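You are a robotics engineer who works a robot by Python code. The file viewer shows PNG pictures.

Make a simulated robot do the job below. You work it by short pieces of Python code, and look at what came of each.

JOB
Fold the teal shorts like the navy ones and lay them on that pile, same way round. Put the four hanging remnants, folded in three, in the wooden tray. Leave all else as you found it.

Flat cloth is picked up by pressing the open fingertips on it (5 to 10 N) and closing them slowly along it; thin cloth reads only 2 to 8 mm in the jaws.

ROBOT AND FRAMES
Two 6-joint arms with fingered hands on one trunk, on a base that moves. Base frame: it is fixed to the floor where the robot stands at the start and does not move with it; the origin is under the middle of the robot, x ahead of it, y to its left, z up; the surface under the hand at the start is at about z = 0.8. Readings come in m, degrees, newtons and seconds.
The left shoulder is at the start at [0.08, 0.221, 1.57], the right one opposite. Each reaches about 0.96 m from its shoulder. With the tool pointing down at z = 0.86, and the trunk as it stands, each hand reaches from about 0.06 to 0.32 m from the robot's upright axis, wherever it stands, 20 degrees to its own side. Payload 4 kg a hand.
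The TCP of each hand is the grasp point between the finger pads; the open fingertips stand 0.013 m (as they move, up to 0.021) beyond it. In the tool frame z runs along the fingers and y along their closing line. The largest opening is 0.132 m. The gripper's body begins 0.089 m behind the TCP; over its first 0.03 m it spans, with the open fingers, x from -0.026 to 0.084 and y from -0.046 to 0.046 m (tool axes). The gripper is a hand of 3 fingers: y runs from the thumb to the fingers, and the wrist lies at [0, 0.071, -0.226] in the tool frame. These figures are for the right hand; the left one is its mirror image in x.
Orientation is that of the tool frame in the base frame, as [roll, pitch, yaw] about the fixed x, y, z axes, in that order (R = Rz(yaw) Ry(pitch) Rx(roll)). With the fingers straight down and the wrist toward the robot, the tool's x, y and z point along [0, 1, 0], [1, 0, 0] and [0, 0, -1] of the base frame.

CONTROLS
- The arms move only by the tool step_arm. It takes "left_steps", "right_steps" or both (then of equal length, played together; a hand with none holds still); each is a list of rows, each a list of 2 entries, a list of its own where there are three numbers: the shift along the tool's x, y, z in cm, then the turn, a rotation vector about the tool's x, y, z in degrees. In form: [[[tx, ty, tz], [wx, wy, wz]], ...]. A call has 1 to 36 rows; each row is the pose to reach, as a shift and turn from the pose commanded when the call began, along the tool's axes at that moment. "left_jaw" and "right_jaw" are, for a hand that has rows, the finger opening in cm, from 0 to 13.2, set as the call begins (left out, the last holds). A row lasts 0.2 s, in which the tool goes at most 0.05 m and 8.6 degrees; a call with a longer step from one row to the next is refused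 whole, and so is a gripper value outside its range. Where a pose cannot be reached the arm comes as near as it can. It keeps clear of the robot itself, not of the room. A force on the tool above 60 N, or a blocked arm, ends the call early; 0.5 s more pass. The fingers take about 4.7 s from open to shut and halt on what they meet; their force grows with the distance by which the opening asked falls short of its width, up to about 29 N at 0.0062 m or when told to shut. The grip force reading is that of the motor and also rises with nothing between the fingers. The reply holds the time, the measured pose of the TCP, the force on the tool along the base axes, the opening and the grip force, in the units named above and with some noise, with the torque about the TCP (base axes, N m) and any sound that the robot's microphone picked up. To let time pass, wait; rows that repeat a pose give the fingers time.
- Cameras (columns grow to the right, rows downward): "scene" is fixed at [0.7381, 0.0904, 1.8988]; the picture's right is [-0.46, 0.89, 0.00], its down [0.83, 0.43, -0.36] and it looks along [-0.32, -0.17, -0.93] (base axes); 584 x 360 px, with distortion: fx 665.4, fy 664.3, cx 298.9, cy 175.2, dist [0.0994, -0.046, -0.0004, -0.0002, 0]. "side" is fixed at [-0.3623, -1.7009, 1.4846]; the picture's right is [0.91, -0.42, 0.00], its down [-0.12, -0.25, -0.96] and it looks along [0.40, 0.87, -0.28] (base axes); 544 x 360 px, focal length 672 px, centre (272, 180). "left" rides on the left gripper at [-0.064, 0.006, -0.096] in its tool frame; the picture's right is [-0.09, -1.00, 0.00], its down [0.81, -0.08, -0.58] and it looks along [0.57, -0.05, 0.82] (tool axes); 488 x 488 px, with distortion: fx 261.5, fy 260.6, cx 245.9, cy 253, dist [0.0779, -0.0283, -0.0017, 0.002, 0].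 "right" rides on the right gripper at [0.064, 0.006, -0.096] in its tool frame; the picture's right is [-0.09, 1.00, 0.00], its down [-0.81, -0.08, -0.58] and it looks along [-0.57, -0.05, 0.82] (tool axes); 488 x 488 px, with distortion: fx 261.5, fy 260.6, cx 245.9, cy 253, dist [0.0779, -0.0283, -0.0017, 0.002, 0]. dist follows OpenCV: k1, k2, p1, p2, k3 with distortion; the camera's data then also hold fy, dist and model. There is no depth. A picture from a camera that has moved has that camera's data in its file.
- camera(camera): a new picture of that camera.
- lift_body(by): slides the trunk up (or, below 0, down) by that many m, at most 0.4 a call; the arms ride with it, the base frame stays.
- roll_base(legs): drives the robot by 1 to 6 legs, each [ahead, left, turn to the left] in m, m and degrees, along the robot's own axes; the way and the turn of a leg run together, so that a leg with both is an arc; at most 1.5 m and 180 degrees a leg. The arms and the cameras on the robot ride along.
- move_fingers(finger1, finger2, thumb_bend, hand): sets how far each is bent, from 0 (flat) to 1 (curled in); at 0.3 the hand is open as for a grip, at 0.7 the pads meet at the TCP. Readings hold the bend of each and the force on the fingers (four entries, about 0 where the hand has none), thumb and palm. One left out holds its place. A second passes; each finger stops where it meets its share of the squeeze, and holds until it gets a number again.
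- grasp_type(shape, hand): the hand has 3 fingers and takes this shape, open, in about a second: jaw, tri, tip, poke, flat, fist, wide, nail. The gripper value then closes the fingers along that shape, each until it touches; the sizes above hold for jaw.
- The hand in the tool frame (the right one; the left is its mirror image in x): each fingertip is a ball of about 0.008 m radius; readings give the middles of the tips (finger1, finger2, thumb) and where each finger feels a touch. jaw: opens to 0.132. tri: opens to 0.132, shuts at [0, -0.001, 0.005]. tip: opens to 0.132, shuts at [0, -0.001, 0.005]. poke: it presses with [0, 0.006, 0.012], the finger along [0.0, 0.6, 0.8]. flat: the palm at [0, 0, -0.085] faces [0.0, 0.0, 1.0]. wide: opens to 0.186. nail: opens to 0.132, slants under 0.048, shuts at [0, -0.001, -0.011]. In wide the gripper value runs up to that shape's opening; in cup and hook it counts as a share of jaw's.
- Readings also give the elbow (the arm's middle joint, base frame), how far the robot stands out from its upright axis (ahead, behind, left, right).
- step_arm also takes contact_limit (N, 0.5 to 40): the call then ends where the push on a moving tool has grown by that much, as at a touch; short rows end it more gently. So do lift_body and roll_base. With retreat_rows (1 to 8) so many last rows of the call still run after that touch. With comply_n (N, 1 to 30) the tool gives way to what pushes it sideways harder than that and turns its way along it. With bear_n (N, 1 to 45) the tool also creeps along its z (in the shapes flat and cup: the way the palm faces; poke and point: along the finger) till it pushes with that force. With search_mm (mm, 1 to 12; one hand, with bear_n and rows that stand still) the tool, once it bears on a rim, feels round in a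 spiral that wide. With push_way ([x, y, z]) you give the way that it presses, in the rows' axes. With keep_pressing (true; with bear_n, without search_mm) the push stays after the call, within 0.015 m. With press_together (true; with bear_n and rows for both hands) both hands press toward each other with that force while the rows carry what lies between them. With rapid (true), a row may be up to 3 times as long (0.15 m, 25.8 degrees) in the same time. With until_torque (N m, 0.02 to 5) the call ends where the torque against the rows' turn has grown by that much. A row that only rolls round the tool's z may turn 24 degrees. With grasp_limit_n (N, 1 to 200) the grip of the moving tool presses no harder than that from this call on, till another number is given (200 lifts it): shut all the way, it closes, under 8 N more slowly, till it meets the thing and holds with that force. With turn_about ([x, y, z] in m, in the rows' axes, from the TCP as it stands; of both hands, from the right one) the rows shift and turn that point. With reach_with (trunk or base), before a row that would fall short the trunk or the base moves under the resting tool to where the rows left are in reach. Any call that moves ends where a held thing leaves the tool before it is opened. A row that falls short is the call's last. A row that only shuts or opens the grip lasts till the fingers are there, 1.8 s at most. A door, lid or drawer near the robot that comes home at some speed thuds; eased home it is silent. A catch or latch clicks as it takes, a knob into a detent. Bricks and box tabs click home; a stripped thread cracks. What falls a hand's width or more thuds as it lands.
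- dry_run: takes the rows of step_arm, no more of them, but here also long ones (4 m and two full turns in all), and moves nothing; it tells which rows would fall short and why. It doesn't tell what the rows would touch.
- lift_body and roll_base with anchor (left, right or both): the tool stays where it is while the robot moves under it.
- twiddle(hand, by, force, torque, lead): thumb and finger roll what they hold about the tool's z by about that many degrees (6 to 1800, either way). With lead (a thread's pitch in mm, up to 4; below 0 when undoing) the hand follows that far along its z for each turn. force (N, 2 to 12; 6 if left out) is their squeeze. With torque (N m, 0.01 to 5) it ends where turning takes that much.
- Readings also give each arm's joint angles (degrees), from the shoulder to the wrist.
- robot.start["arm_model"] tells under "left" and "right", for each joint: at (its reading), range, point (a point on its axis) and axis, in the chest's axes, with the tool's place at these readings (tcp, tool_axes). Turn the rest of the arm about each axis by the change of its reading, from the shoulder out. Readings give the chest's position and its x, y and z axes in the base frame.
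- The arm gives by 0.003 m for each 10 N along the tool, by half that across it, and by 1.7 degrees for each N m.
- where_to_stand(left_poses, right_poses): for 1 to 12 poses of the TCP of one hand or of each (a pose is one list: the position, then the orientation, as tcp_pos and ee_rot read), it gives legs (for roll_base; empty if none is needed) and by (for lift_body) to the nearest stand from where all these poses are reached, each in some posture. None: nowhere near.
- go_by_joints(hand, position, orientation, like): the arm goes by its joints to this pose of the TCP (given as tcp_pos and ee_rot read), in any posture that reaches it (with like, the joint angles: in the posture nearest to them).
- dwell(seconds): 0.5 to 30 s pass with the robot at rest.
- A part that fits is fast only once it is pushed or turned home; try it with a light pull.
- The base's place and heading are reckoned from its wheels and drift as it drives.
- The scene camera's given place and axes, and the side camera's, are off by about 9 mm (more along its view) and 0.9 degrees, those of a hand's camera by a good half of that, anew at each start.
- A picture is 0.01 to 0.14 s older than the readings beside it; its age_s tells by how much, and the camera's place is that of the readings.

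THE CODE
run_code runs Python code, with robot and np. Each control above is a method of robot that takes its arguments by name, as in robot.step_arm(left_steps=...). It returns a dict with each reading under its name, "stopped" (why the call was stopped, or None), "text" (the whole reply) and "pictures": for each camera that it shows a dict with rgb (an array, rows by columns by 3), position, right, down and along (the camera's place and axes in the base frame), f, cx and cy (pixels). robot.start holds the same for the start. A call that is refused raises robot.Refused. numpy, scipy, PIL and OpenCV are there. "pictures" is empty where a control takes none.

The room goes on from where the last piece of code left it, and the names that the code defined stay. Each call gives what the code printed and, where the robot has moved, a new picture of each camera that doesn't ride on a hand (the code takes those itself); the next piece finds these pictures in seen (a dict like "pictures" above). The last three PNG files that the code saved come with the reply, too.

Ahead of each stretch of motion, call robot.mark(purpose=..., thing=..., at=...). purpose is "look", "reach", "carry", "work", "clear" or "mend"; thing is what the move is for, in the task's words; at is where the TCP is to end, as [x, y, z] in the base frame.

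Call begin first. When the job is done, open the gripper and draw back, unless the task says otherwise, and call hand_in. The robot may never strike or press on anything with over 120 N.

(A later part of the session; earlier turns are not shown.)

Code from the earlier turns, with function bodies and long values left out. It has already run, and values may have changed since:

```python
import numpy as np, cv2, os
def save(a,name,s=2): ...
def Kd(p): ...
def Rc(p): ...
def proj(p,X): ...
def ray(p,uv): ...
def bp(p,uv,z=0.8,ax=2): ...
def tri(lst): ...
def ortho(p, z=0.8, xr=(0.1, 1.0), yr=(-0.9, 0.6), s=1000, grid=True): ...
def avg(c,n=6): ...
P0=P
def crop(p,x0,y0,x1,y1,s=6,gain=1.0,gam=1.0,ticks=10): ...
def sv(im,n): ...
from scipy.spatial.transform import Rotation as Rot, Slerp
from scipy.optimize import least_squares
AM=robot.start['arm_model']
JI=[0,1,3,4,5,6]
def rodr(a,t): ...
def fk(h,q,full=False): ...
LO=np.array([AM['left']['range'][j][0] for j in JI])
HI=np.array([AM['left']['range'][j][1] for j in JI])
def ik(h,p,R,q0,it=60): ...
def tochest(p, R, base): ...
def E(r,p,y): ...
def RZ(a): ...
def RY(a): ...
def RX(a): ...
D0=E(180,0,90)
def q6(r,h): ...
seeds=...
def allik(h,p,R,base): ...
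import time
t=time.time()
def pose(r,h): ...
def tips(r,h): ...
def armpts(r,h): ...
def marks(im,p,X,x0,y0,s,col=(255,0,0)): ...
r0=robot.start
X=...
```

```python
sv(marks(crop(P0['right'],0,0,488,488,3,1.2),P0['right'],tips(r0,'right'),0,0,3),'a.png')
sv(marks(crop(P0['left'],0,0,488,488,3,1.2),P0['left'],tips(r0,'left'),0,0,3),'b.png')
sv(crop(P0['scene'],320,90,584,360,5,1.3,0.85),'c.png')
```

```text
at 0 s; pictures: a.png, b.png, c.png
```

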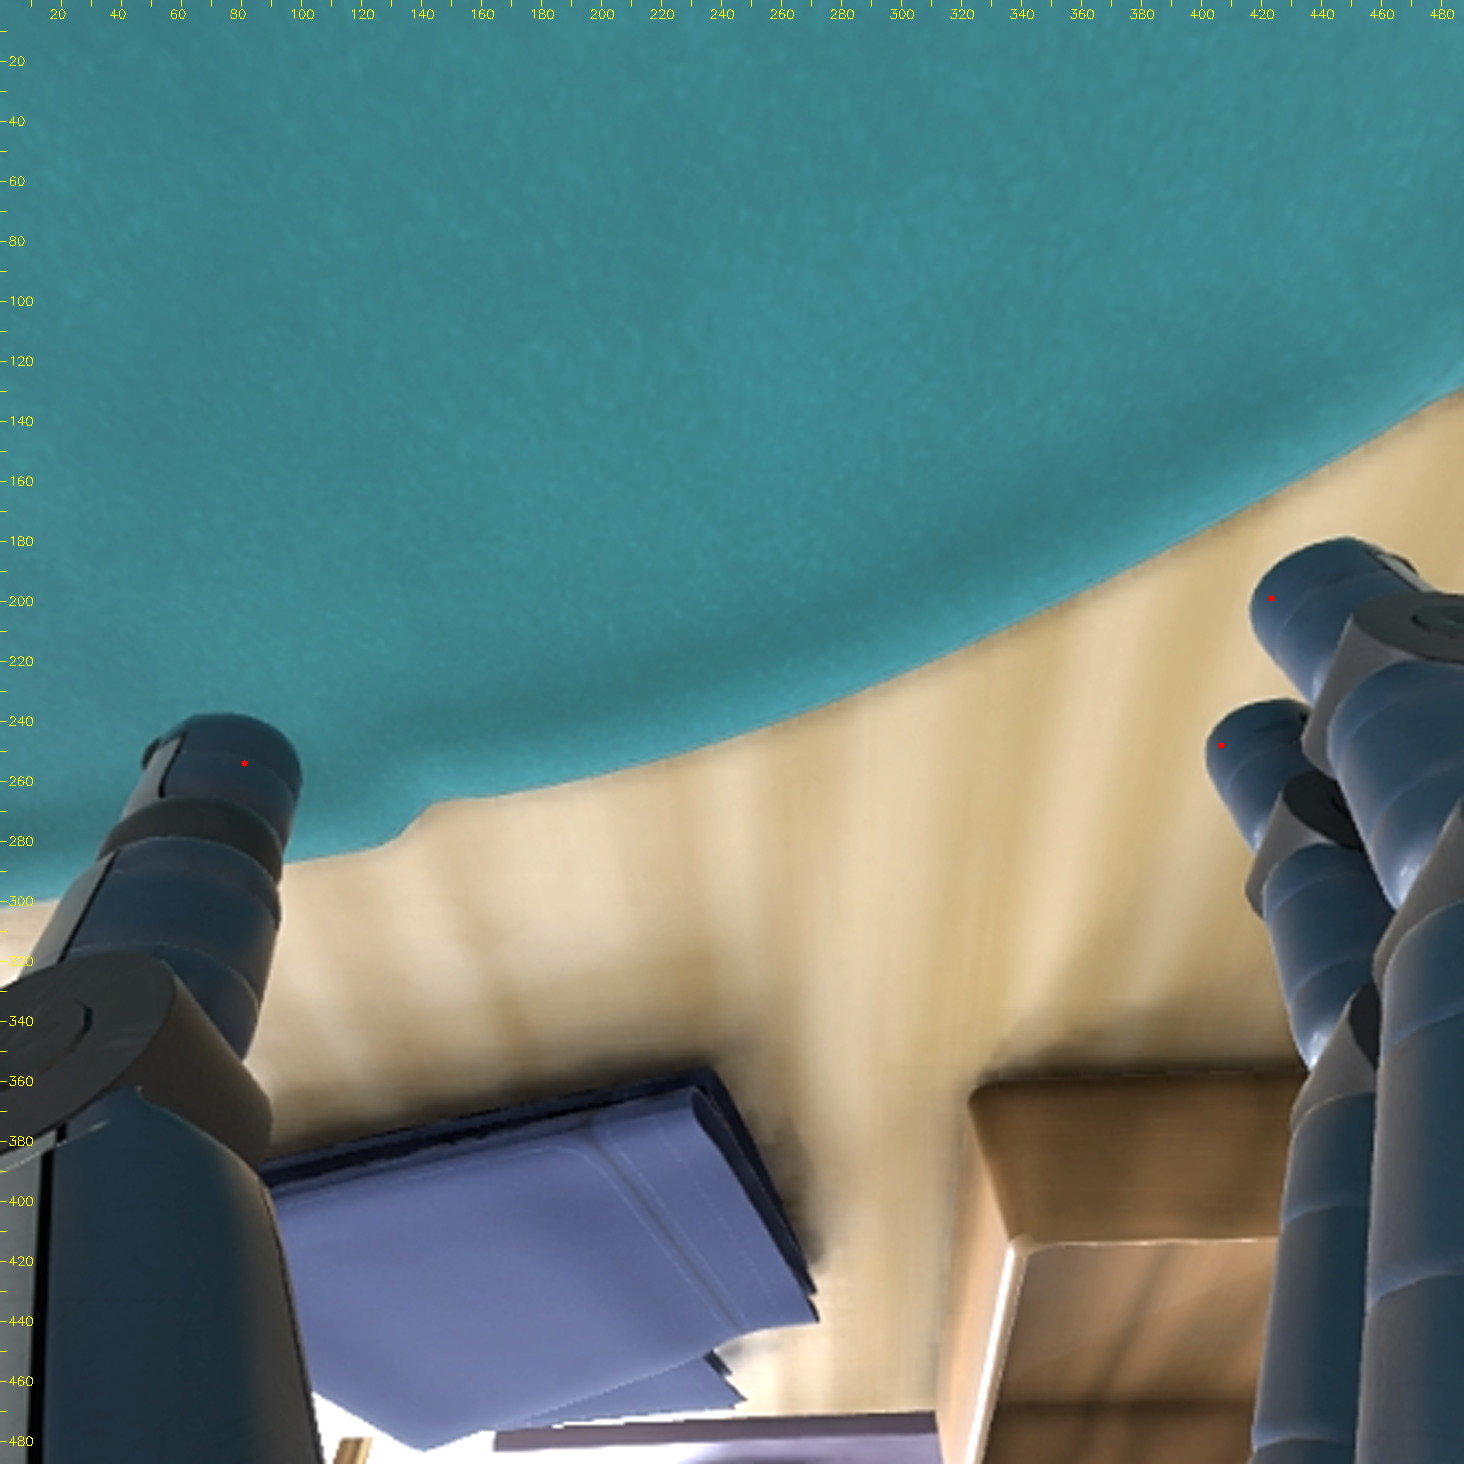

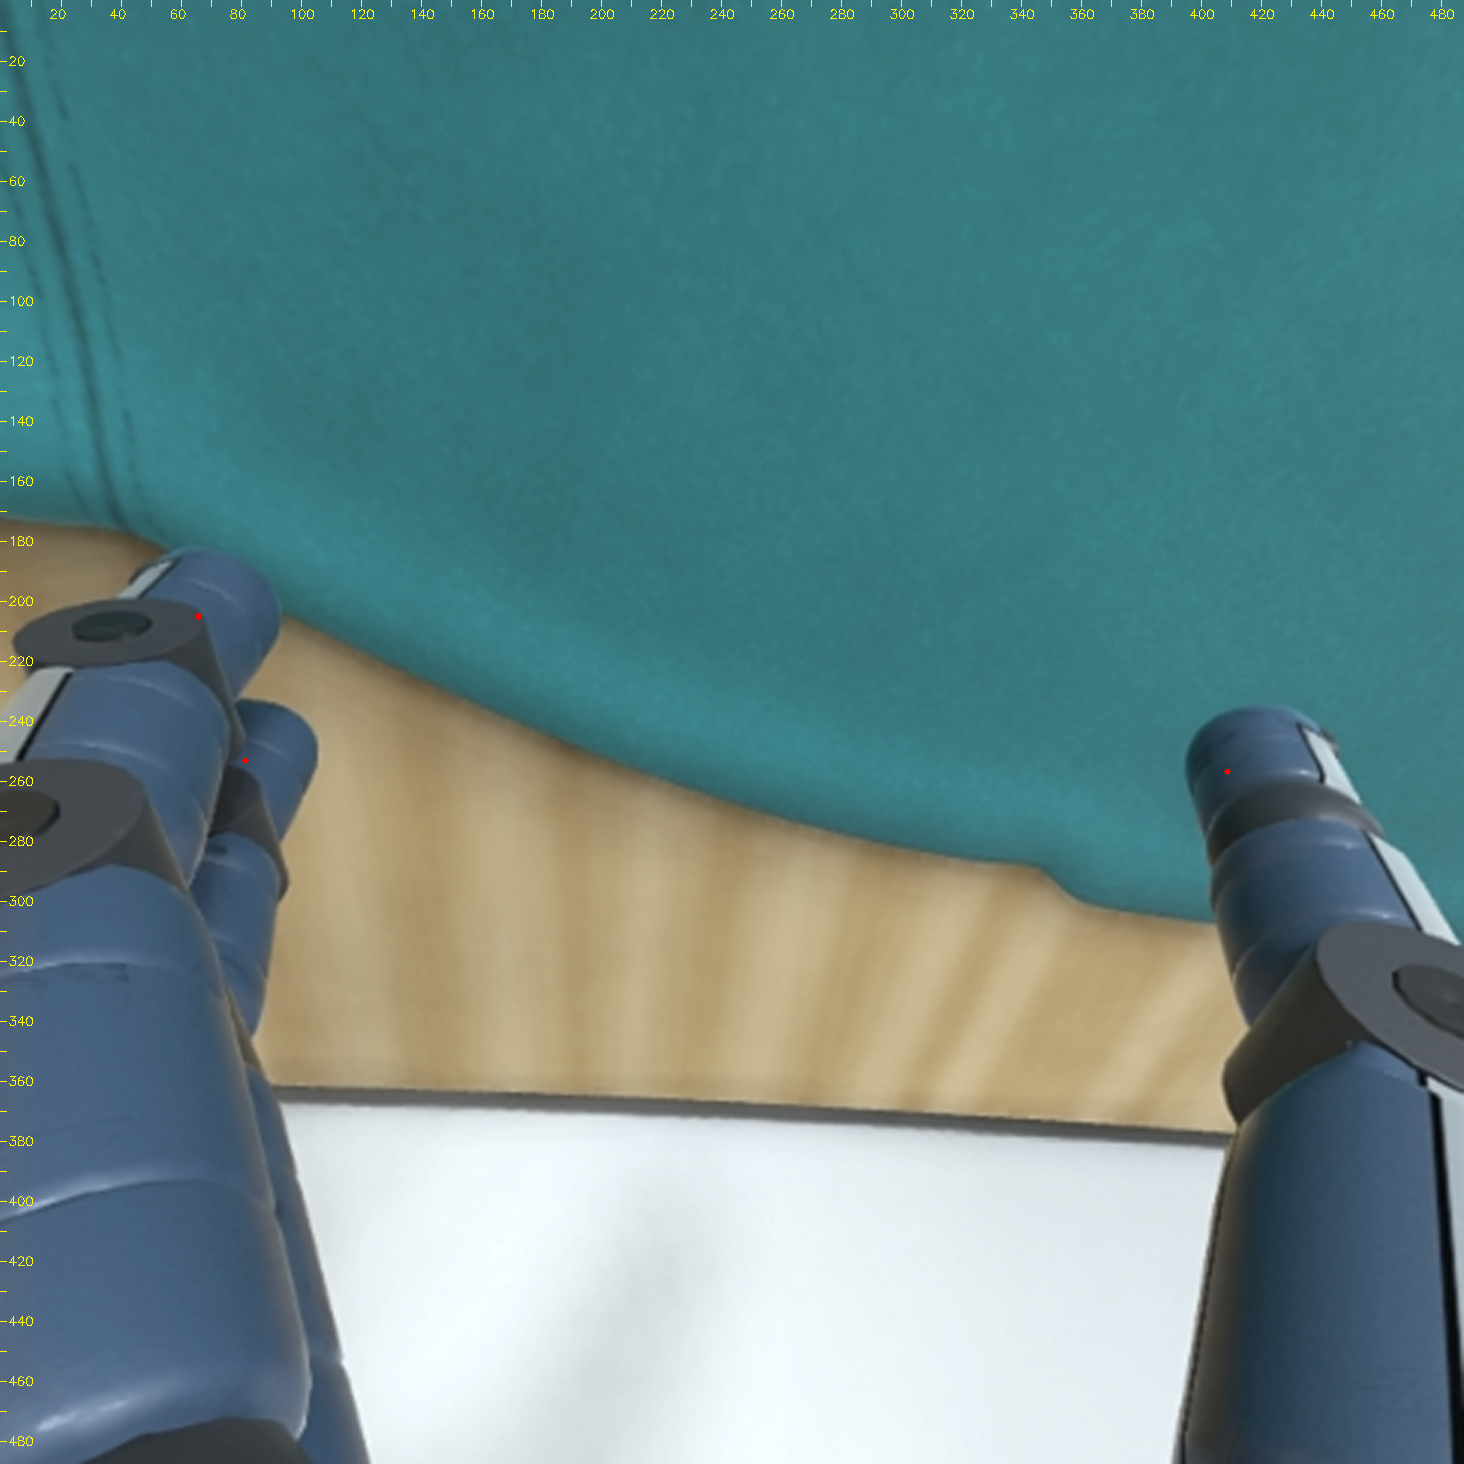

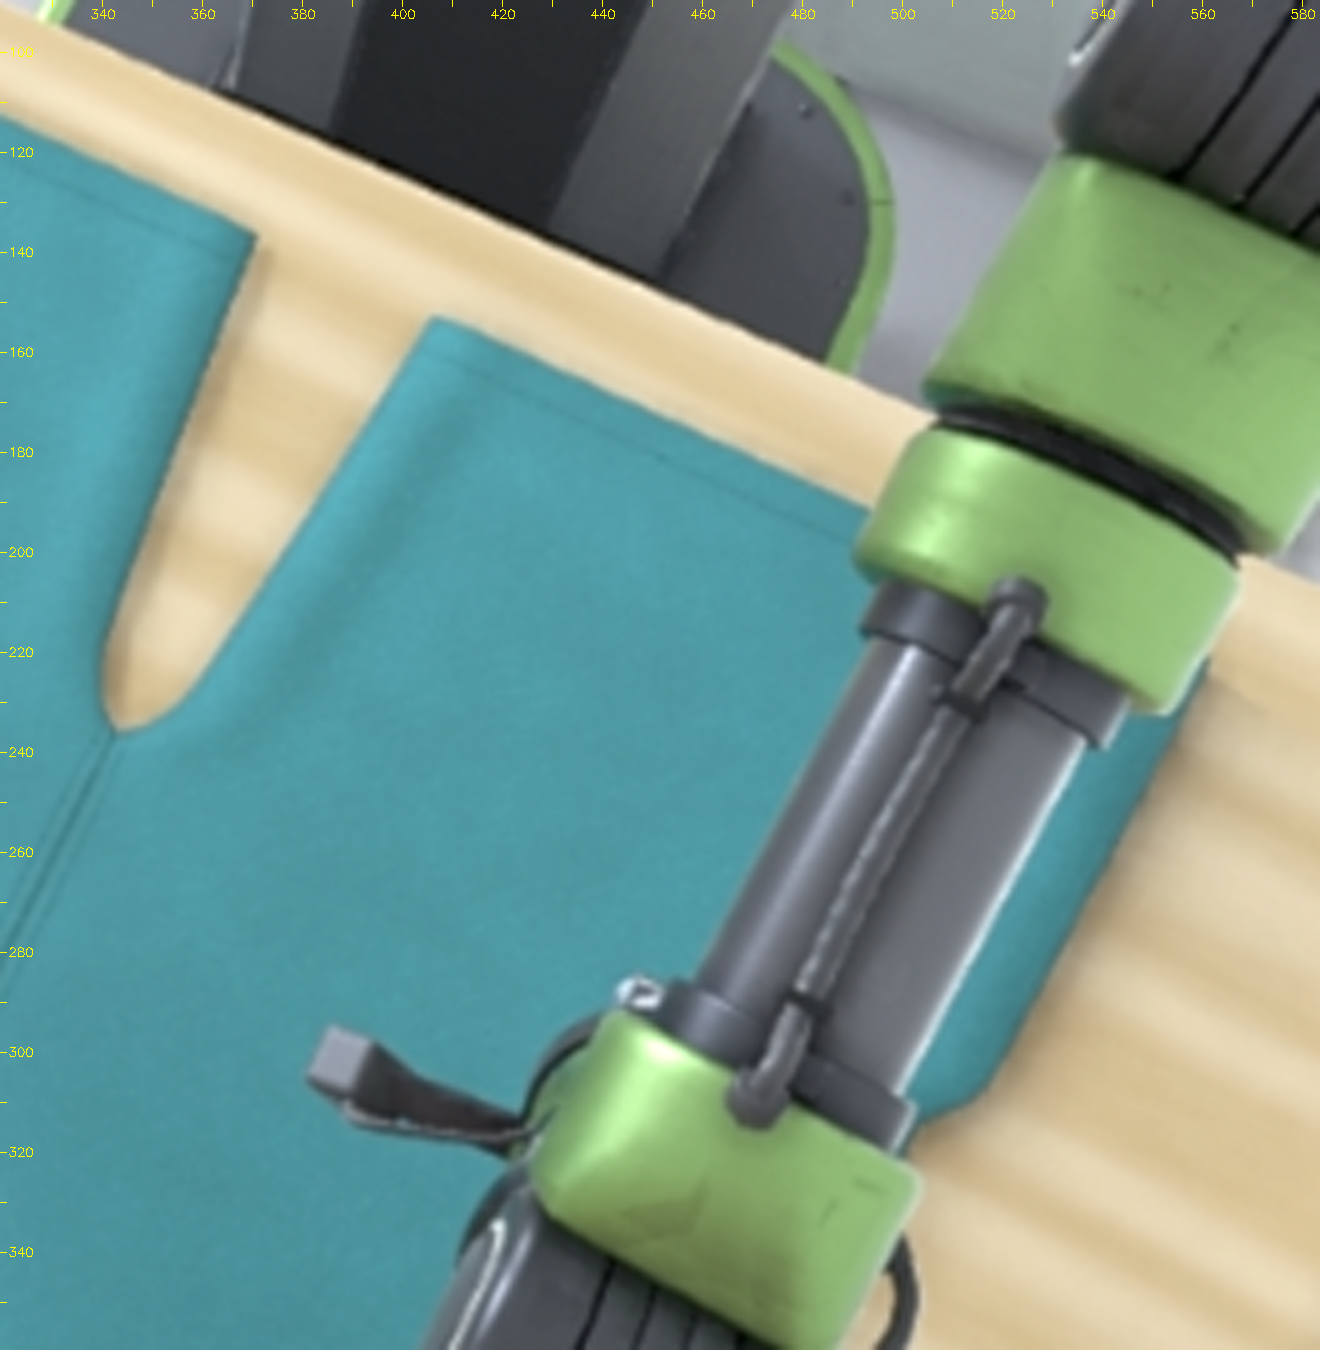

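```python
CAL={c:np.zeros(6) for c in ['scene','side','left','right']}
def cal(p,c,v=None):
    v=CAL[c] if v is None else v
    q=dict(p); R=Rc(p); 
    u,_,vt=np.linalg.svd(R); R=u@vt
    q['position']=np.array(p['position'])+v[:3]@R
    R2=Rot.from_rotvec(v[3:]).as_matrix().T@R
    q['right'],q['down'],q['along']=R2; return q
tl,tr=tips(r0,'left'),tips(r0,'right')
KN=[('side',P0['side'],tl[2],(250.2,175.5),0.7),('side',P0['side'],tl[0],(293.7,171.6),0.7),('side',P0['side'],tl[1],(290.5,169.8),0.7),
('side',P0['side'],tr[2],(306.8,212.3),0.7),('side',P0['side'],tr[0],(352,204.2),0.7),('side',P0['side'],tr[1],(356.6,206.6),0.7),
('scene',P0['scene'],tr[2],(221.5,175.5),1.5),('scene',P0['scene'],tl[2],(447.5,289),2),('scene',P0['scene'],tr[0],(180,259),2),
('left',P0['left'],tl[2],(414,252.5),2),('left',P0['left'],tl[0],(73,199.5),2),('left',P0['left'],tl[1],(88,248),2),
('right',P0['right'],tr[2],(80.5,254),2),('right',P0['right'],tr[0],(436,197),2),('right',P0['right'],tr[1],(418,248),2)]
UN={'hemRi':[('scene',(371,136.5)),('side',(211,235))],
'hemLi':[('scene',(406,152.5)),('side',(201.5,226.3))],
'hemRo':[('scene',(237,74)),('side',(249,269.5))],
'hemLo':[('scene',(562.5,218)),('side',(173,198.5))],
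'crotch':[('scene',(343,236)),('side',(266,222))],
'waistR':[('scene',(153,338)),('side',(384.5,227.3))],
'bandR':[('scene',(165.5,315)),('side',(373.5,230))],
'notchR':[('right',(143,267)),('side',(311.5,255))],
'notchL':[('left',(346,288.5)),('scene',(504,315.5))],
'navyW':[('scene',(6.5,132)),('side',(418.3,288.5)),('right',(272.5,440))],
'navyC':[('scene',(112.5,160)),('side',(360,261.3)),('right',(230,366))],
'navyF':[('scene',(157.5,30)),('side',(276.3,288.3))],
'navyH':[('side',(433.3,314.2)),('right',(248.5,466))],
'trayT':[('scene',(49,198)),('side',(405.5,247.3)),('right',(338,413))],
}
UNo={k:[(c,P0[c],uv) for c,uv in v] for k,v in UN.items()}
# plane constraints (camera,pic,pixel,axis,value-name)
EDGE=[('scene',P0['scene'],(330,94)),('scene',P0['scene'],(490,165)),('scene',P0['scene'],(180,26)),('scene',P0['scene'],(580,205))]
def bundle(verbose=True):
    names=list(UNo); X0=np.array([tri([(cal(p,c),uv) for c,p,uv in UNo[k]])[0] for k in names])
    cs=list(CAL)
    def res(x):
        V={c:x[6*i:6*i+6] for i,c in enumerate(cs)}; X=x[24:].reshape(-1,3); r=[]
        for c in cs:
            s=1 if c in('scene','side') else 0.55
            r+=list(V[c][:3]/(np.array([0.006,0.006,0.01])*s))+list(V[c][3:]/(np.radians(0.6)*s))
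        for c,p,Xk,uv,sg in KN: r+=list((proj(cal(p,c,V[c]),Xk)[0]-uv)/sg)
        for k,Xk in zip(names,X):
            for c,p,uv in UNo[k]: r+=list((proj(cal(p,c,V[c]),Xk)[0]-uv)/(1.0 if c in('scene','side') else 1.5))
            if k[:3] in('hem','cro','not'): r.append((Xk[2]-0.806)/0.004)
        e=[bp(cal(p,c,V[c]),uv,0.8)[0][0] for c,p,uv in EDGE]; r+=list((np.array(e)-np.mean(e))/0.0015)
        return np.array(r)
    s=least_squares(res,np.r_[np.concatenate([CAL[c] for c in cs]),X0.ravel()],loss='soft_l1',x_scale=0.01)
    for i,c in enumerate(cs): CAL[c]=s.x[6*i:6*i+6]; print(c,(CAL[c][:3]*1000).round(1),np.degrees(CAL[c][3:]).round(2))
    out=dict(zip(names,s.x[24:].reshape(-1,3)))
    if verbose:
        for k in names: print(k,out[k].round(3),[np.round(proj(cal(p,c),out[k])[0]-uv,1).tolist() for c,p,uv in UNo[k]])
        print([np.round(proj(cal(p,c),Xk)[0]-uv,1).tolist() for c,p,Xk,uv,sg in KN])
    return out
F=bundle()
C0={c:cal(P0[c],c) for c in P0}
print('edge',[bp(C0[c],uv,0.8)[0].round(3) for c,p,uv in EDGE])
sv(ortho(C0['scene'],0.806),'a.png'); sv(ortho(C0['side'],0.806),'b.png'); sv(np.maximum(ortho(C0['right'],0.806),ortho(C0['left'],0.806)),'c.png')
```

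```text
scene [-0.3 -0.   0.6] [-0.13 -0.11  0.36]
side [ 1.   0.5 -4.3] [-0.06  0.45 -0.01]
left [-2.4  2.1 -0.4] [-0.02 -0.07 -0.08]
right [-2.1  0.4  4.2] [ 0.25  0.07 -0.13]
hemRi [ 0.242 -0.023  0.805] [[-0.3, 0.2], [-0.5, -0.4]]
hemLi [0.242 0.046 0.806] [[0.3, -0.2], [0.6, 0.2]]
hemRo [ 0.24  -0.298  0.808] [[-0.2, 0.2], [-0.3, 0.2]]
hemLo [0.237 0.327 0.81 ] [[-0.3, 0.4], [-1.2, 0.2]]
crotch [0.431 0.012 0.804] [[-0.1, -0.0], [-0.1, -0.4]]
waistR [ 0.72  -0.185  0.807] [[0.1, -0.0], [0.1, -0.0]]
bandR [ 0.68  -0.187  0.805] [[-0.0, 0.0], [-0.1, 0.0]]
notchR [ 0.429 -0.275  0.805] [[0.0, 0.0], [-0.1, -0.1]]
notchL [0.433 0.299 0.806] [[-0.2, -0.1], [0.1, -0.1]]
navyW [ 0.532 -0.592  0.826] [[0.1, -0.1], [0.4, -0.2], [-0.1, -0.2]]
navyC [ 0.494 -0.402  0.826] [[-0.4, -0.4], [-0.9, -0.2], [0.8, -0.6]]
navyF [ 0.236 -0.466  0.831] [[0.1, -0.1], [0.2, 0.0]]
navyH [ 0.487 -0.701  0.822] [[-0.0, 0.0], [0.1, 0.0]]
trayT [ 0.604 -0.442  0.858] [[0.1, -0.9], [0.2, -0.1], [0.8, -0.5]]
[[0.4, 0.2], [0.1, -0.2], [0.1, -0.2], [0.2, 0.3], [-0.1, -0.1], [0.1, 0.3], [-0.1, 0.4], [0.8, 2.1], [0.7, 1.6], [0.1, -0.3], [-0.1, 0.5], [-0.2, 0.2], [-0.9, -0.0], [0.2, 0.4], [-0.8, 0.5]]
edge [array([ 0.195, -0.127,  0.8  ]), array([0.195, 0.186, 0.8  ]), array([ 0.194, -0.448,  0.8  ]), array([0.196, 0.348, 0.8  ])]
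at 0 s; pictures: a.png, b.png, c.png
```

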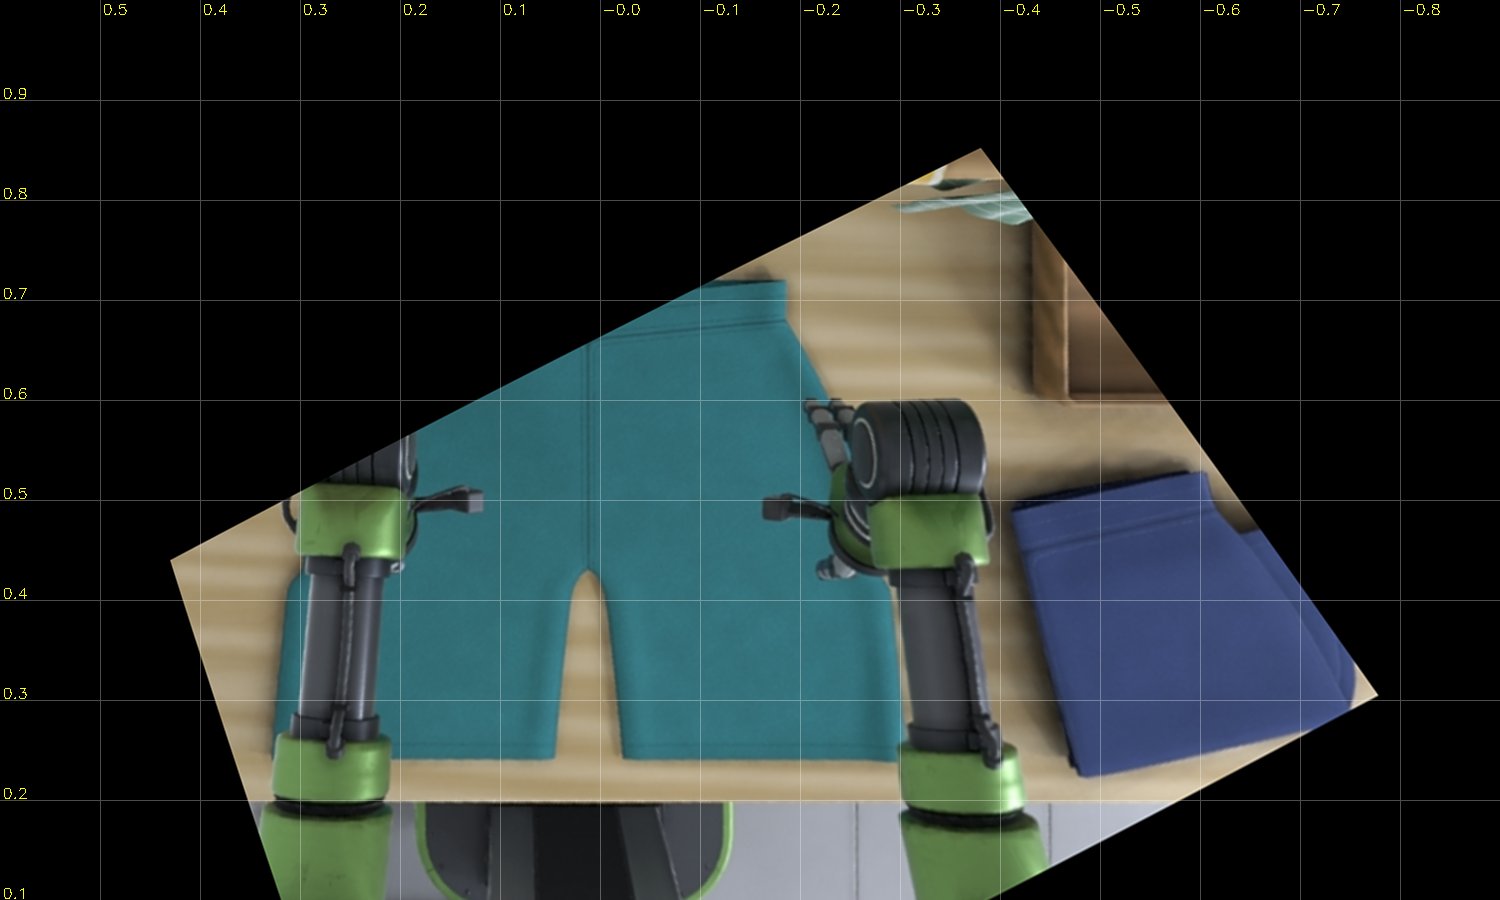

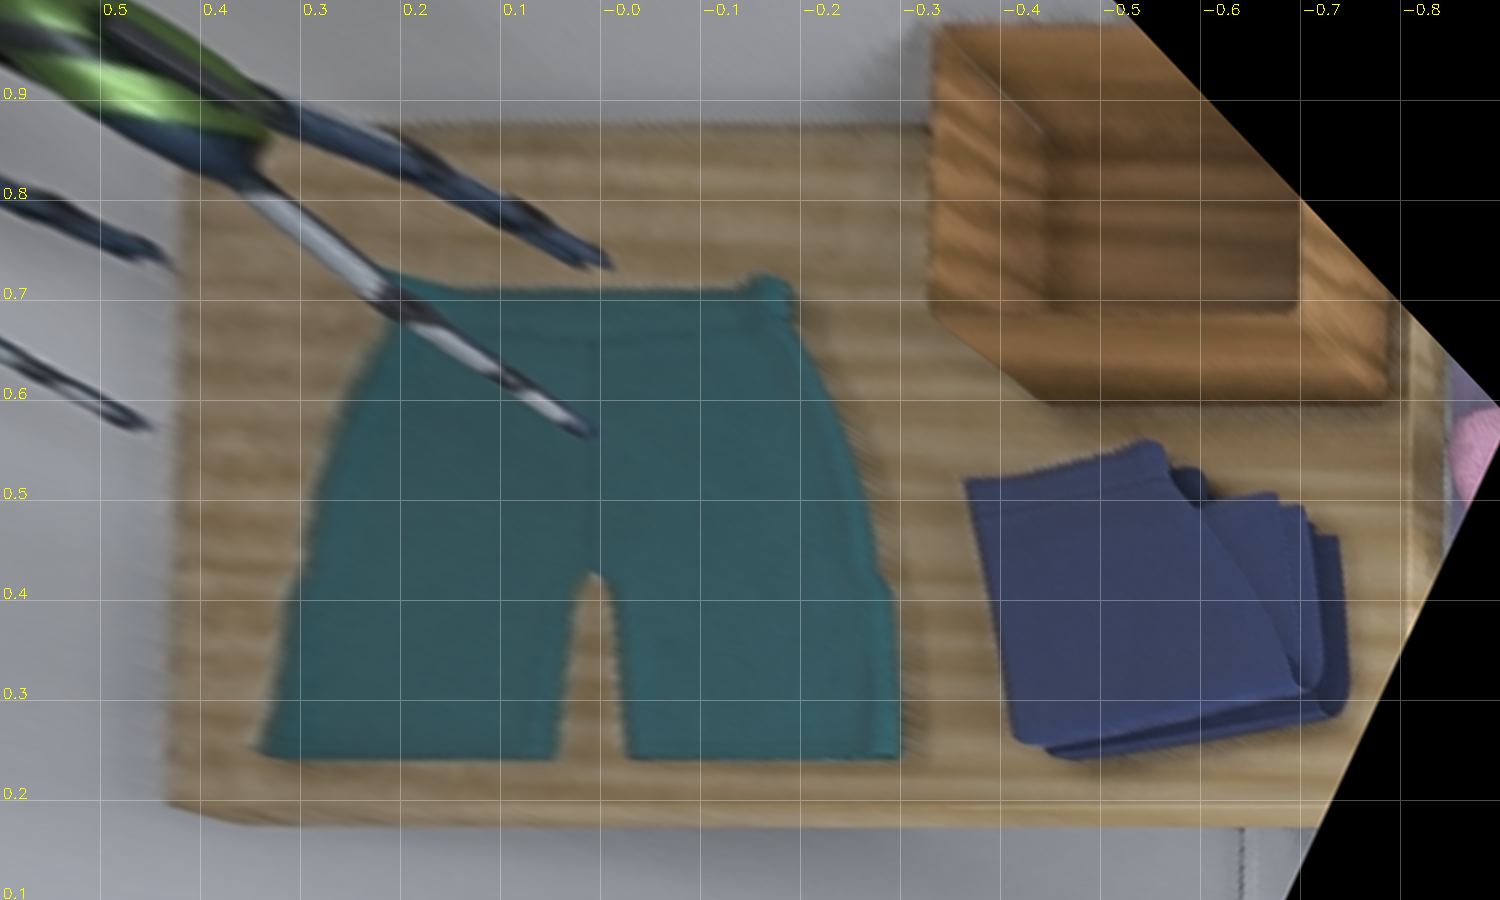

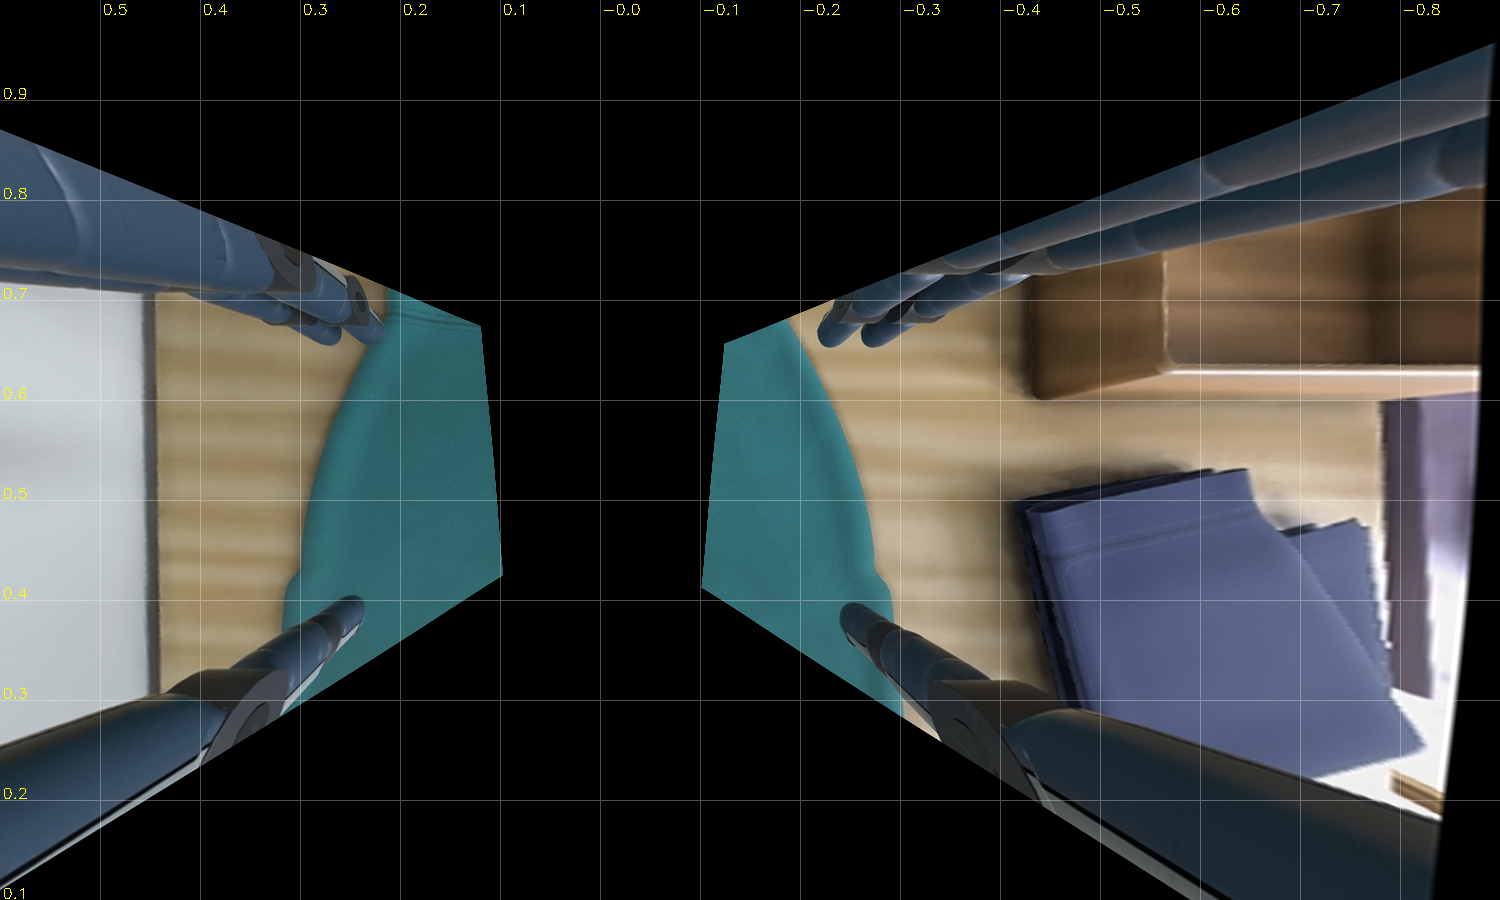

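```python
S,T=C0['side'],C0['scene']
print(tri([(T,(70,350.5)),(S,(411.5,145))]))
print(tri([(T,(38,352)),(S,(404,44))]))
for xr in [0.775,0.785,0.795]:
    print(xr)
    print(' rail',bp(S,[(310,33),(353,39.5),(410,47),(485,57.5)],xr,0).round(3).tolist())
xr=0.772
for n,uv in [('red',[(314,33),(348,37),(313,104)]),('yel',[(358,38),(402,44),(393,137),(354,105)]),('green',[(417,46),(476,53),(411.5,145),(459.5,162)]),('purple',[(495,57),(484,170),(543,189)])]:
    print(n,bp(S,uv,xr,0).round(3).tolist())
print('green back',bp(S,[(471,153)],0.8,0).round(3))
print('rail edge in scene',bp(T,[(0,334),(31,352)],1.29).round(3))
print('tray',bp(S,[(405.5,247.3),(488,231.5),(505,301.5)],0.858).round(3),bp(S,[(486,250)],0.81).round(3))
print('bracket',bp(S,[(304,28),(337,28),(304,39)],0.38,1).round(3))
print('column',bp(S,[(45,122),(54,130),(103,128),(46,40),(58,60),(96,60)],-0.08,1).round(3))
def front(p,x=0.772,yr=(-0.8,0.5),zr=(0.8,1.4),s=1100):
    ys=np.arange(yr[1],yr[0],-1/s); zs=np.arange(zr[1],zr[0],-1/s)
    ZZ,YY=np.meshgrid(zs,ys,indexing='ij')
    uv=proj(p,np.c_[np.full(ZZ.size,x),YY.ravel(),ZZ.ravel()]).astype(np.float32)
    im=np.ascontiguousarray(cv2.remap(p['rgb'],uv[:,0].reshape(ZZ.shape),uv[:,1].reshape(ZZ.shape),cv2.INTER_CUBIC)); ov=im.copy()
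    for z in np.arange(np.ceil(zr[0]*10)/10,zr[1],0.1):
        r=int(round((zr[1]-z)*s)); cv2.line(ov,(0,r),(im.shape[1],r),(255,255,255),1); [cv2.putText(a,'%.1f'%z,(2,r-2),0,0.5,(255,255,0),1) for a in(im,ov)]
    for y in np.arange(np.ceil(yr[0]*10)/10,yr[1],0.1):
        c=int(round((yr[1]-y)*s)); cv2.line(ov,(c,0),(c,im.shape[0]),(255,255,255),1); [cv2.putText(a,'%.1f'%y,(c+2,14),0,0.5,(255,255,0),1) for a in(im,ov)]
    return cv2.addWeighted(im,0.7,ov,0.3,0)
sv(front(S),'a.png')
```

```text
(array([ 0.78161729, -0.20589659,  1.05055505]), [0.0003, 0.0003])
(array([ 0.78322227, -0.13567529,  1.32399899]), [0.0042, 0.0042])
0.775
 rail [[0.775, 0.392, 1.322], [0.775, 0.111, 1.32], [0.775, -0.182, 1.321], [0.775, -0.473, 1.32]]
0.785
 rail [[0.785, 0.41, 1.321], [0.785, 0.127, 1.319], [0.785, -0.168, 1.319], [0.785, -0.463, 1.319]]
0.795
 rail [[0.795, 0.429, 1.319], [0.795, 0.143, 1.317], [0.795, -0.155, 1.318], [0.795, -0.452, 1.317]]
red [[0.772, 0.358, 1.324], [0.772, 0.136, 1.326], [0.772, 0.355, 1.08]]
yel [[0.772, 0.078, 1.327], [0.772, -0.149, 1.326], [0.772, -0.13, 1.059], [0.772, 0.087, 1.119]]
green [[0.772, -0.216, 1.326], [0.772, -0.445, 1.328], [0.772, -0.219, 1.054], [0.772, -0.419, 1.053]]
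purple [[0.772, -0.509, 1.325], [0.772, -0.508, 1.054], [0.772, -0.691, 1.057]]
green back [[ 0.8   -0.427  1.075]]
rail edge in scene [[ 0.784 -0.185  1.29 ]
 [ 0.785 -0.152  1.29 ]]
tray [[ 0.603 -0.442  0.858]
 [ 0.868 -0.442  0.858]
 [ 0.611 -0.773  0.858]] [[ 0.859 -0.451  0.81 ]]
bracket [[0.745 0.38  1.341]
 [0.876 0.38  1.337]
 [0.746 0.38  1.303]]
column [[-0.181 -0.08   1.174]
 [-0.163 -0.08   1.153]
 [-0.048 -0.08   1.148]
 [-0.162 -0.08   1.362]
 [-0.14  -0.08   1.316]
 [-0.054 -0.08   1.312]]
at 0 s; pictures: a.png
```

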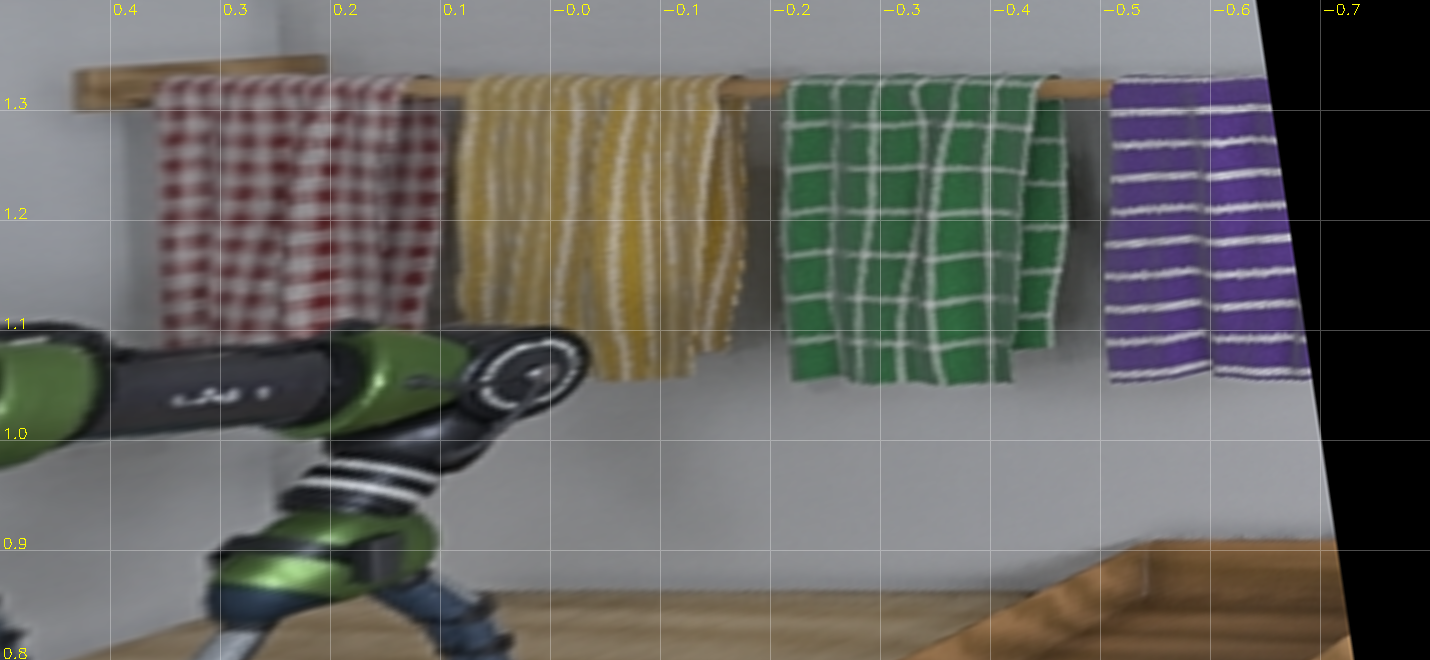

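```python
def segd(a,b,c,d):
    u=b-a;v=d-c;w=a-c;A=u@u;B=u@v;C=v@v;D=u@w;Ee=v@w;den=A*C-B*B
    s=np.clip((B*Ee-C*D)/den,0,1) if den>1e-12 else 0.
    t=(B*s+Ee)/C if C>1e-12 else 0.
    if t<0 or t>1:
        t=np.clip(t,0,1); s=np.clip((B*t-D)/A,0,1) if A>1e-12 else 0.
    return np.linalg.norm(w+s*u-t*v)
def caps(h,q,base,op=0.02):
    P_,R,pts,axs=fk(h,q,True); B=RZ(base[2]); o=np.array([base[0],base[1],base[3]])
    W=lambda x:o+B@(x+np.array([0.004,0,0]))
    sx=1 if h=='right' else -1
    palm=P_+R@np.array([0,0,-0.112]); cam=P_+R@np.array([sx*0.075,0.006,-0.108])
    return [(W(pts[1]),W(pts[2]),0.06),(W(pts[2]),W(pts[4]),0.05),(W(pts[4]-0.02*axs[4]),W(pts[4]+0.02*axs[4]),0.045),(W(pts[4]),W(palm),0.044),(W(palm),W(cam),0.016),
            (W(palm),W(P_+R@np.array([0,op/2+0.008,0.004])),0.02),(W(palm),W(P_+R@np.array([0,-op/2-0.008,0.004])),0.012)]
def armgap(cl,cr): return min(segd(a,b,c,d)-r1-r2 for a,b,r1 in cl for c,d,r2 in cr)
def roomgap(c):
    g=1
    for a,b,r in c[:5]:
        for p in (a,b):
            g=min(g,0.455-p[1]-r,0.878-p[0]-r,(p[2]-0.8-r) if p[0]>0.14 else 1)
    return g
def railgap(c):
    g=1
    for a,b,r in c:
        for t in (0,0.5,1):
            p=a+(b-a)*t; dx=max(0.755-p[0],0); dz=max(1.05-p[2],p[2]-1.34,0); g=min(g,np.hypot(dx,dz)-r)
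    return g
def track(h,poses,base,q0):
    qs=[];q=np.array(q0,float);em=0
    for p,R in poses:
        pc,Rc_=tochest(p,R,base); q,e=ik(h,pc,Rc_,q,30); qs.append(q); em=max(em,e)
        if e>2e-3: return None
    return np.array(qs)
def marg(qs):
    return min((qs-LO).min(),(HI-qs).min(),np.abs(qs[:,4]).min()-8,qs[:,2].min()-12)
YF=0.012
def fold1(x,r,yaw,tilt,n=7):
    out=[]
    for a in np.linspace(0,1,n):
        th=np.pi*a; out.append((np.array([x,YF+r*np.cos(th),0.815+0.75*r*np.sin(th)]),RX(tilt*a)@RZ(yaw)@D0))
    return out
res=[];t0=time.time()
import itertools
cache={}
for bx,by,hd,cz in itertools.product([0,0.08],[0.0],[0,-20,20],[1.57,1.5,1.43]):
    base=(bx,by,hd,cz)
    for h in ['left','right']:
        for part,(x,r) in dict(hem=(0.27,0.293),waist=(0.69,0.178)).items():
            for yaw in [90,-90]:
                ps=fold1(x,r,yaw,45); pc,Rc_=tochest(*ps[0],base)
                q,e=ik(h,pc,Rc_,[0,20,60,-40*np.sign(yaw),-80,-70*np.sign(yaw)])
                cache[base,h,part,yaw]=track(h,ps,base,q) if e<1e-3 else None
    for hh,hw in [('left','right'),('right','left')]:
        for y1,y2 in itertools.product([90,-90],repeat=2):
            a,b=cache[base,hh,'hem',y1],cache[base,hw,'waist',y2]
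            if a is None or b is None: continue
            ca=[caps(hh,q,base) for q in a];cb=[caps(hw,q,base) for q in b]
            res.append((round(min(armgap(u,v) for u,v in zip(ca,cb)),3),round(marg(a)),round(marg(b)),round(min(roomgap(u) for u in ca+cb),3),round(min(railgap(u) for u in cb),3),base,'hem:'+hh,y1,y2))
for r in sorted(res,reverse=True)[:40]: print(str(r).replace('np.float64',''))
print(time.time()-t0)
```

```text
2.0249454975128174
at 0 s; pictures: none, as the robot has not moved
```

```python
def start_q(h,p,R,base,yaw):
    pc,Rc_=tochest(p,R,base)
    s=np.sign(yaw) if yaw!=0 else 0
    q,e=ik(h,pc,Rc_,[0,20,60,-40*s,-80,-0.8*yaw])
    return q if e<1e-3 else None
for h in ['left','right']:
  for part,(x,r) in dict(hem=(0.27,0.293),waist=(0.69,0.178)).items():
    for yaw in [90,-90]:
      for tilt in [0,40]:
        ok=[]
        for bx,by,hd,cz in itertools.product([0,0.1,0.18],[-0.08,0,0.08],[0,-25,25],[1.57,1.5,1.43]):
            base=(bx,by,hd,cz); ps=fold1(x,r,yaw,tilt,5); q=start_q(h,*ps[0],base,yaw)
            if q is None: continue
            a=track(h,ps,base,q)
            if a is not None: ok.append((round(marg(a)),base))
        print(h,part,yaw,tilt,len(ok),sorted(ok,reverse=True)[:5])
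```

```text
left hem 90 0 17 [(14, (0, 0.08, 0, 1.5)), (12, (0.1, 0, 25, 1.57)), (11, (0, 0, 0, 1.57)), (7, (0.1, 0, 0, 1.57)), (6, (0.18, 0, 25, 1.57))]
left hem 90 40 0 []
left hem -90 0 0 []
left hem -90 40 0 []
left waist 90 0 9 [(21, (0.18, 0, 0, 1.5)), (19, (0.18, 0.08, 0, 1.43)), (14, (0.18, -0.08, 0, 1.5)), (14, (0.1, 0, 0, 1.43)), (13, (0.18, -0.08, 25, 1.43))]
left waist 90 40 1 [(6, (0.18, -0.08, 0, 1.43))]
left waist -90 0 2 [(6, (0.18, -0.08, -25, 1.57)), (3, (0.1, -0.08, -25, 1.5))]
left waist -90 40 0 []
right hem 90 0 0 []
right hem 90 40 0 []
right hem -90 0 15 [(9, (0.1, 0, -25, 1.5)), (8, (0.1, 0, 0, 1.57)), (7, (0, 0.08, -25, 1.57)), (7, (0, 0, -25, 1.5)), (7, (0, -0.08, 25, 1.5))]
right hem -90 40 0 []
right waist 90 0 1 [(2, (0.1, 0.08, 25, 1.5))]
right waist 90 40 2 [(6, (0.1, 0.08, 25, 1.5)), (0, (0.18, 0.08, 25, 1.5))]
right waist -90 0 23 [(26, (0.18, 0, 25, 1.57)), (25, (0.18, -0.08, 25, 1.5)), (21, (0.1, 0.08, 25, 1.57)), (18, (0.18, 0.08, 25, 1.57)), (18, (0.1, 0, 25, 1.5))]
right waist -90 40 9 [(13, (0.18, -0.08, 25, 1.5)), (13, (0.18, -0.08, 0, 1.43)), (13, (0.1, -0.08, 25, 1.43)), (11, (0.18, 0, 0, 1.43)), (9, (0.18, -0.08, 25, 1.43))]
at 0 s; pictures: none, as the robot has not moved
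```

```python
def fold1b(x,r,yaw,tilt,pitch,dyaw=0,n=7):
    out=[]
    for a in np.linspace(0,1,n):
        th=np.pi*a; out.append((np.array([x,YF+r*np.cos(th),0.815+0.75*r*np.sin(th)]),RY(-pitch*min(1,2*a))@RX(tilt*a)@RZ(yaw+dyaw*a)@D0))
    return out
rng=np.random.default_rng(0)
def evalf(v,hh,hw,y1,y2):
    base=tuple(v[:4])
    pa=fold1b(0.268,0.28,y1+v[4],v[6],v[8]); pb=fold1b(0.69,0.165,y2+v[5],v[7],v[9])
    qa=start_q(hh,*pa[0],base,y1); qb=start_q(hw,*pb[0],base,y2)
    if qa is None or qb is None: return None
    a=track(hh,pa,base,qa); b=track(hw,pb,base,qb)
    if a is None or b is None: return None
    ca=[caps(hh,q,base) for q in a];cb=[caps(hw,q,base) for q in b]
    return dict(ma=marg(a),mb=marg(b),g=min(armgap(u,w) for u,w in zip(ca,cb)),room=min(roomgap(u) for u in ca+cb),rail=min(railgap(u) for u in cb),a=a,b=b)
def score(v,d):
    if d is None: return -99
    return min(d['ma'],d['mb'],d['g']*300,d['room']*500,d['rail']*600,12)+0.04*(v[6]+v[7])-0.03*(abs(v[4])+abs(v[5]))-0.02*(abs(v[8])+abs(v[9]))
lo=np.array([0,-0.1,-35,1.42,-20,-20,0,0,-10,-10]);hi=np.array([0.14,0.08,35,1.585,20,20,45,45,30,30])
best={}
t0=time.time()
for key,v in [(('left','right',90,-90),[0.1,0,25,1.55,0,0,0,0,0,0]),(('right','left',-90,90),[0.14,0,0,1.5,0,0,0,0,0,0])]:
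    v=np.array(v,float); d=evalf(v,*key); s=score(v,d)
    for i in range(700):
        w=np.clip(v+rng.normal(size=10)*(hi-lo)*rng.choice([0.03,0.1,0.2])*(rng.random(10)<0.5),lo,hi); e=evalf(w,*key); s2=score(w,e)
        if s2>s: v,d,s=w,e,s2
    best[key]=(v,d); print(key,round(s,1),v.round(2),{k:round(float(x),3) for k,x in d.items() if k not in 'ab'} if d else None,time.time()-t0)
    if d: print(d['a'].round(),d['b'].round())
```

```text
('left', 'right', 90, -90) 6.6 [  0.14  -0.04  28.89   1.55   6.81 -17.93   0.    38.34   1.8   -5.83] {'ma': 6.308, 'mb': 7.278, 'g': 0.028, 'room': 0.038, 'rail': 0.01} 19.058900356292725
[[  18.  -18.   90.   30.  -99.   47.]
 [  12.  -26.  114.   35. -109.   61.]
 [ -17.  -35.  131.   40.  -97.   89.]
 [ -64.  -30.  133.   29.  -75.  131.]
 [ -87.  -14.  117.   16.  -67.  153.]
 [ -95.    0.   91.   12.  -52.  159.]
 [ -97.   10.   60.   16.  -32.  154.]] [[-12.  22.  43.  36. -35. 125.]
 [ -7.  12.  67.  38. -48. 127.]
 [  3.   5.  83.  46. -60. 123.]
 [ 18.   0.  88.  56. -72. 114.]
 [ 34.   0.  83.  64. -82. 101.]
 [ 45.   6.  65.  69. -89.  86.]
 [ 51.  24.  19.  72. -88.  60.]]
('right', 'left', -90, 90) -4.8 [ 1.300e-01 -1.000e-02 -1.591e+01  1.520e+00 -5.190e+00 -1.208e+01
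  1.031e+01  1.620e+01  2.800e-01 -1.120e+00] {'ma': 3.748, 'mb': 4.749, 'g': -0.017, 'room': 0.079, 'rail': -0.009} 37.36872625350952
[[ -93.   20.   52.   10.  -33.  165.]
 [ -91.    9.   86.    8.  -54.  168.]
 [ -86.   -6.  115.   11.  -67.  165.]
 [ -72.  -27.  136.   21.  -69.  152.]
 [ -27.  -44.  139.   45.  -82.  105.]
 [  22.  -37.  123.   42. -111.   64.]
 [  34.  -28.   99.   35. -108.   46.]] [[  25.   12.   64.   37.  -92.   65.]
 [  21.    9.   79.   36.  -99.   76.]
 [  11.    9.   87.   35. -101.   89.]
 [  -1.   12.   87.   33.  -97.  100.]
 [ -11.   17.   76.   29.  -89.  107.]
 [ -18.   25.   57.   27.  -76.  108.]
 [ -21.   41.   17.   30.  -55.  100.]]
at 0 s; pictures: none, as the robot has not moved
```

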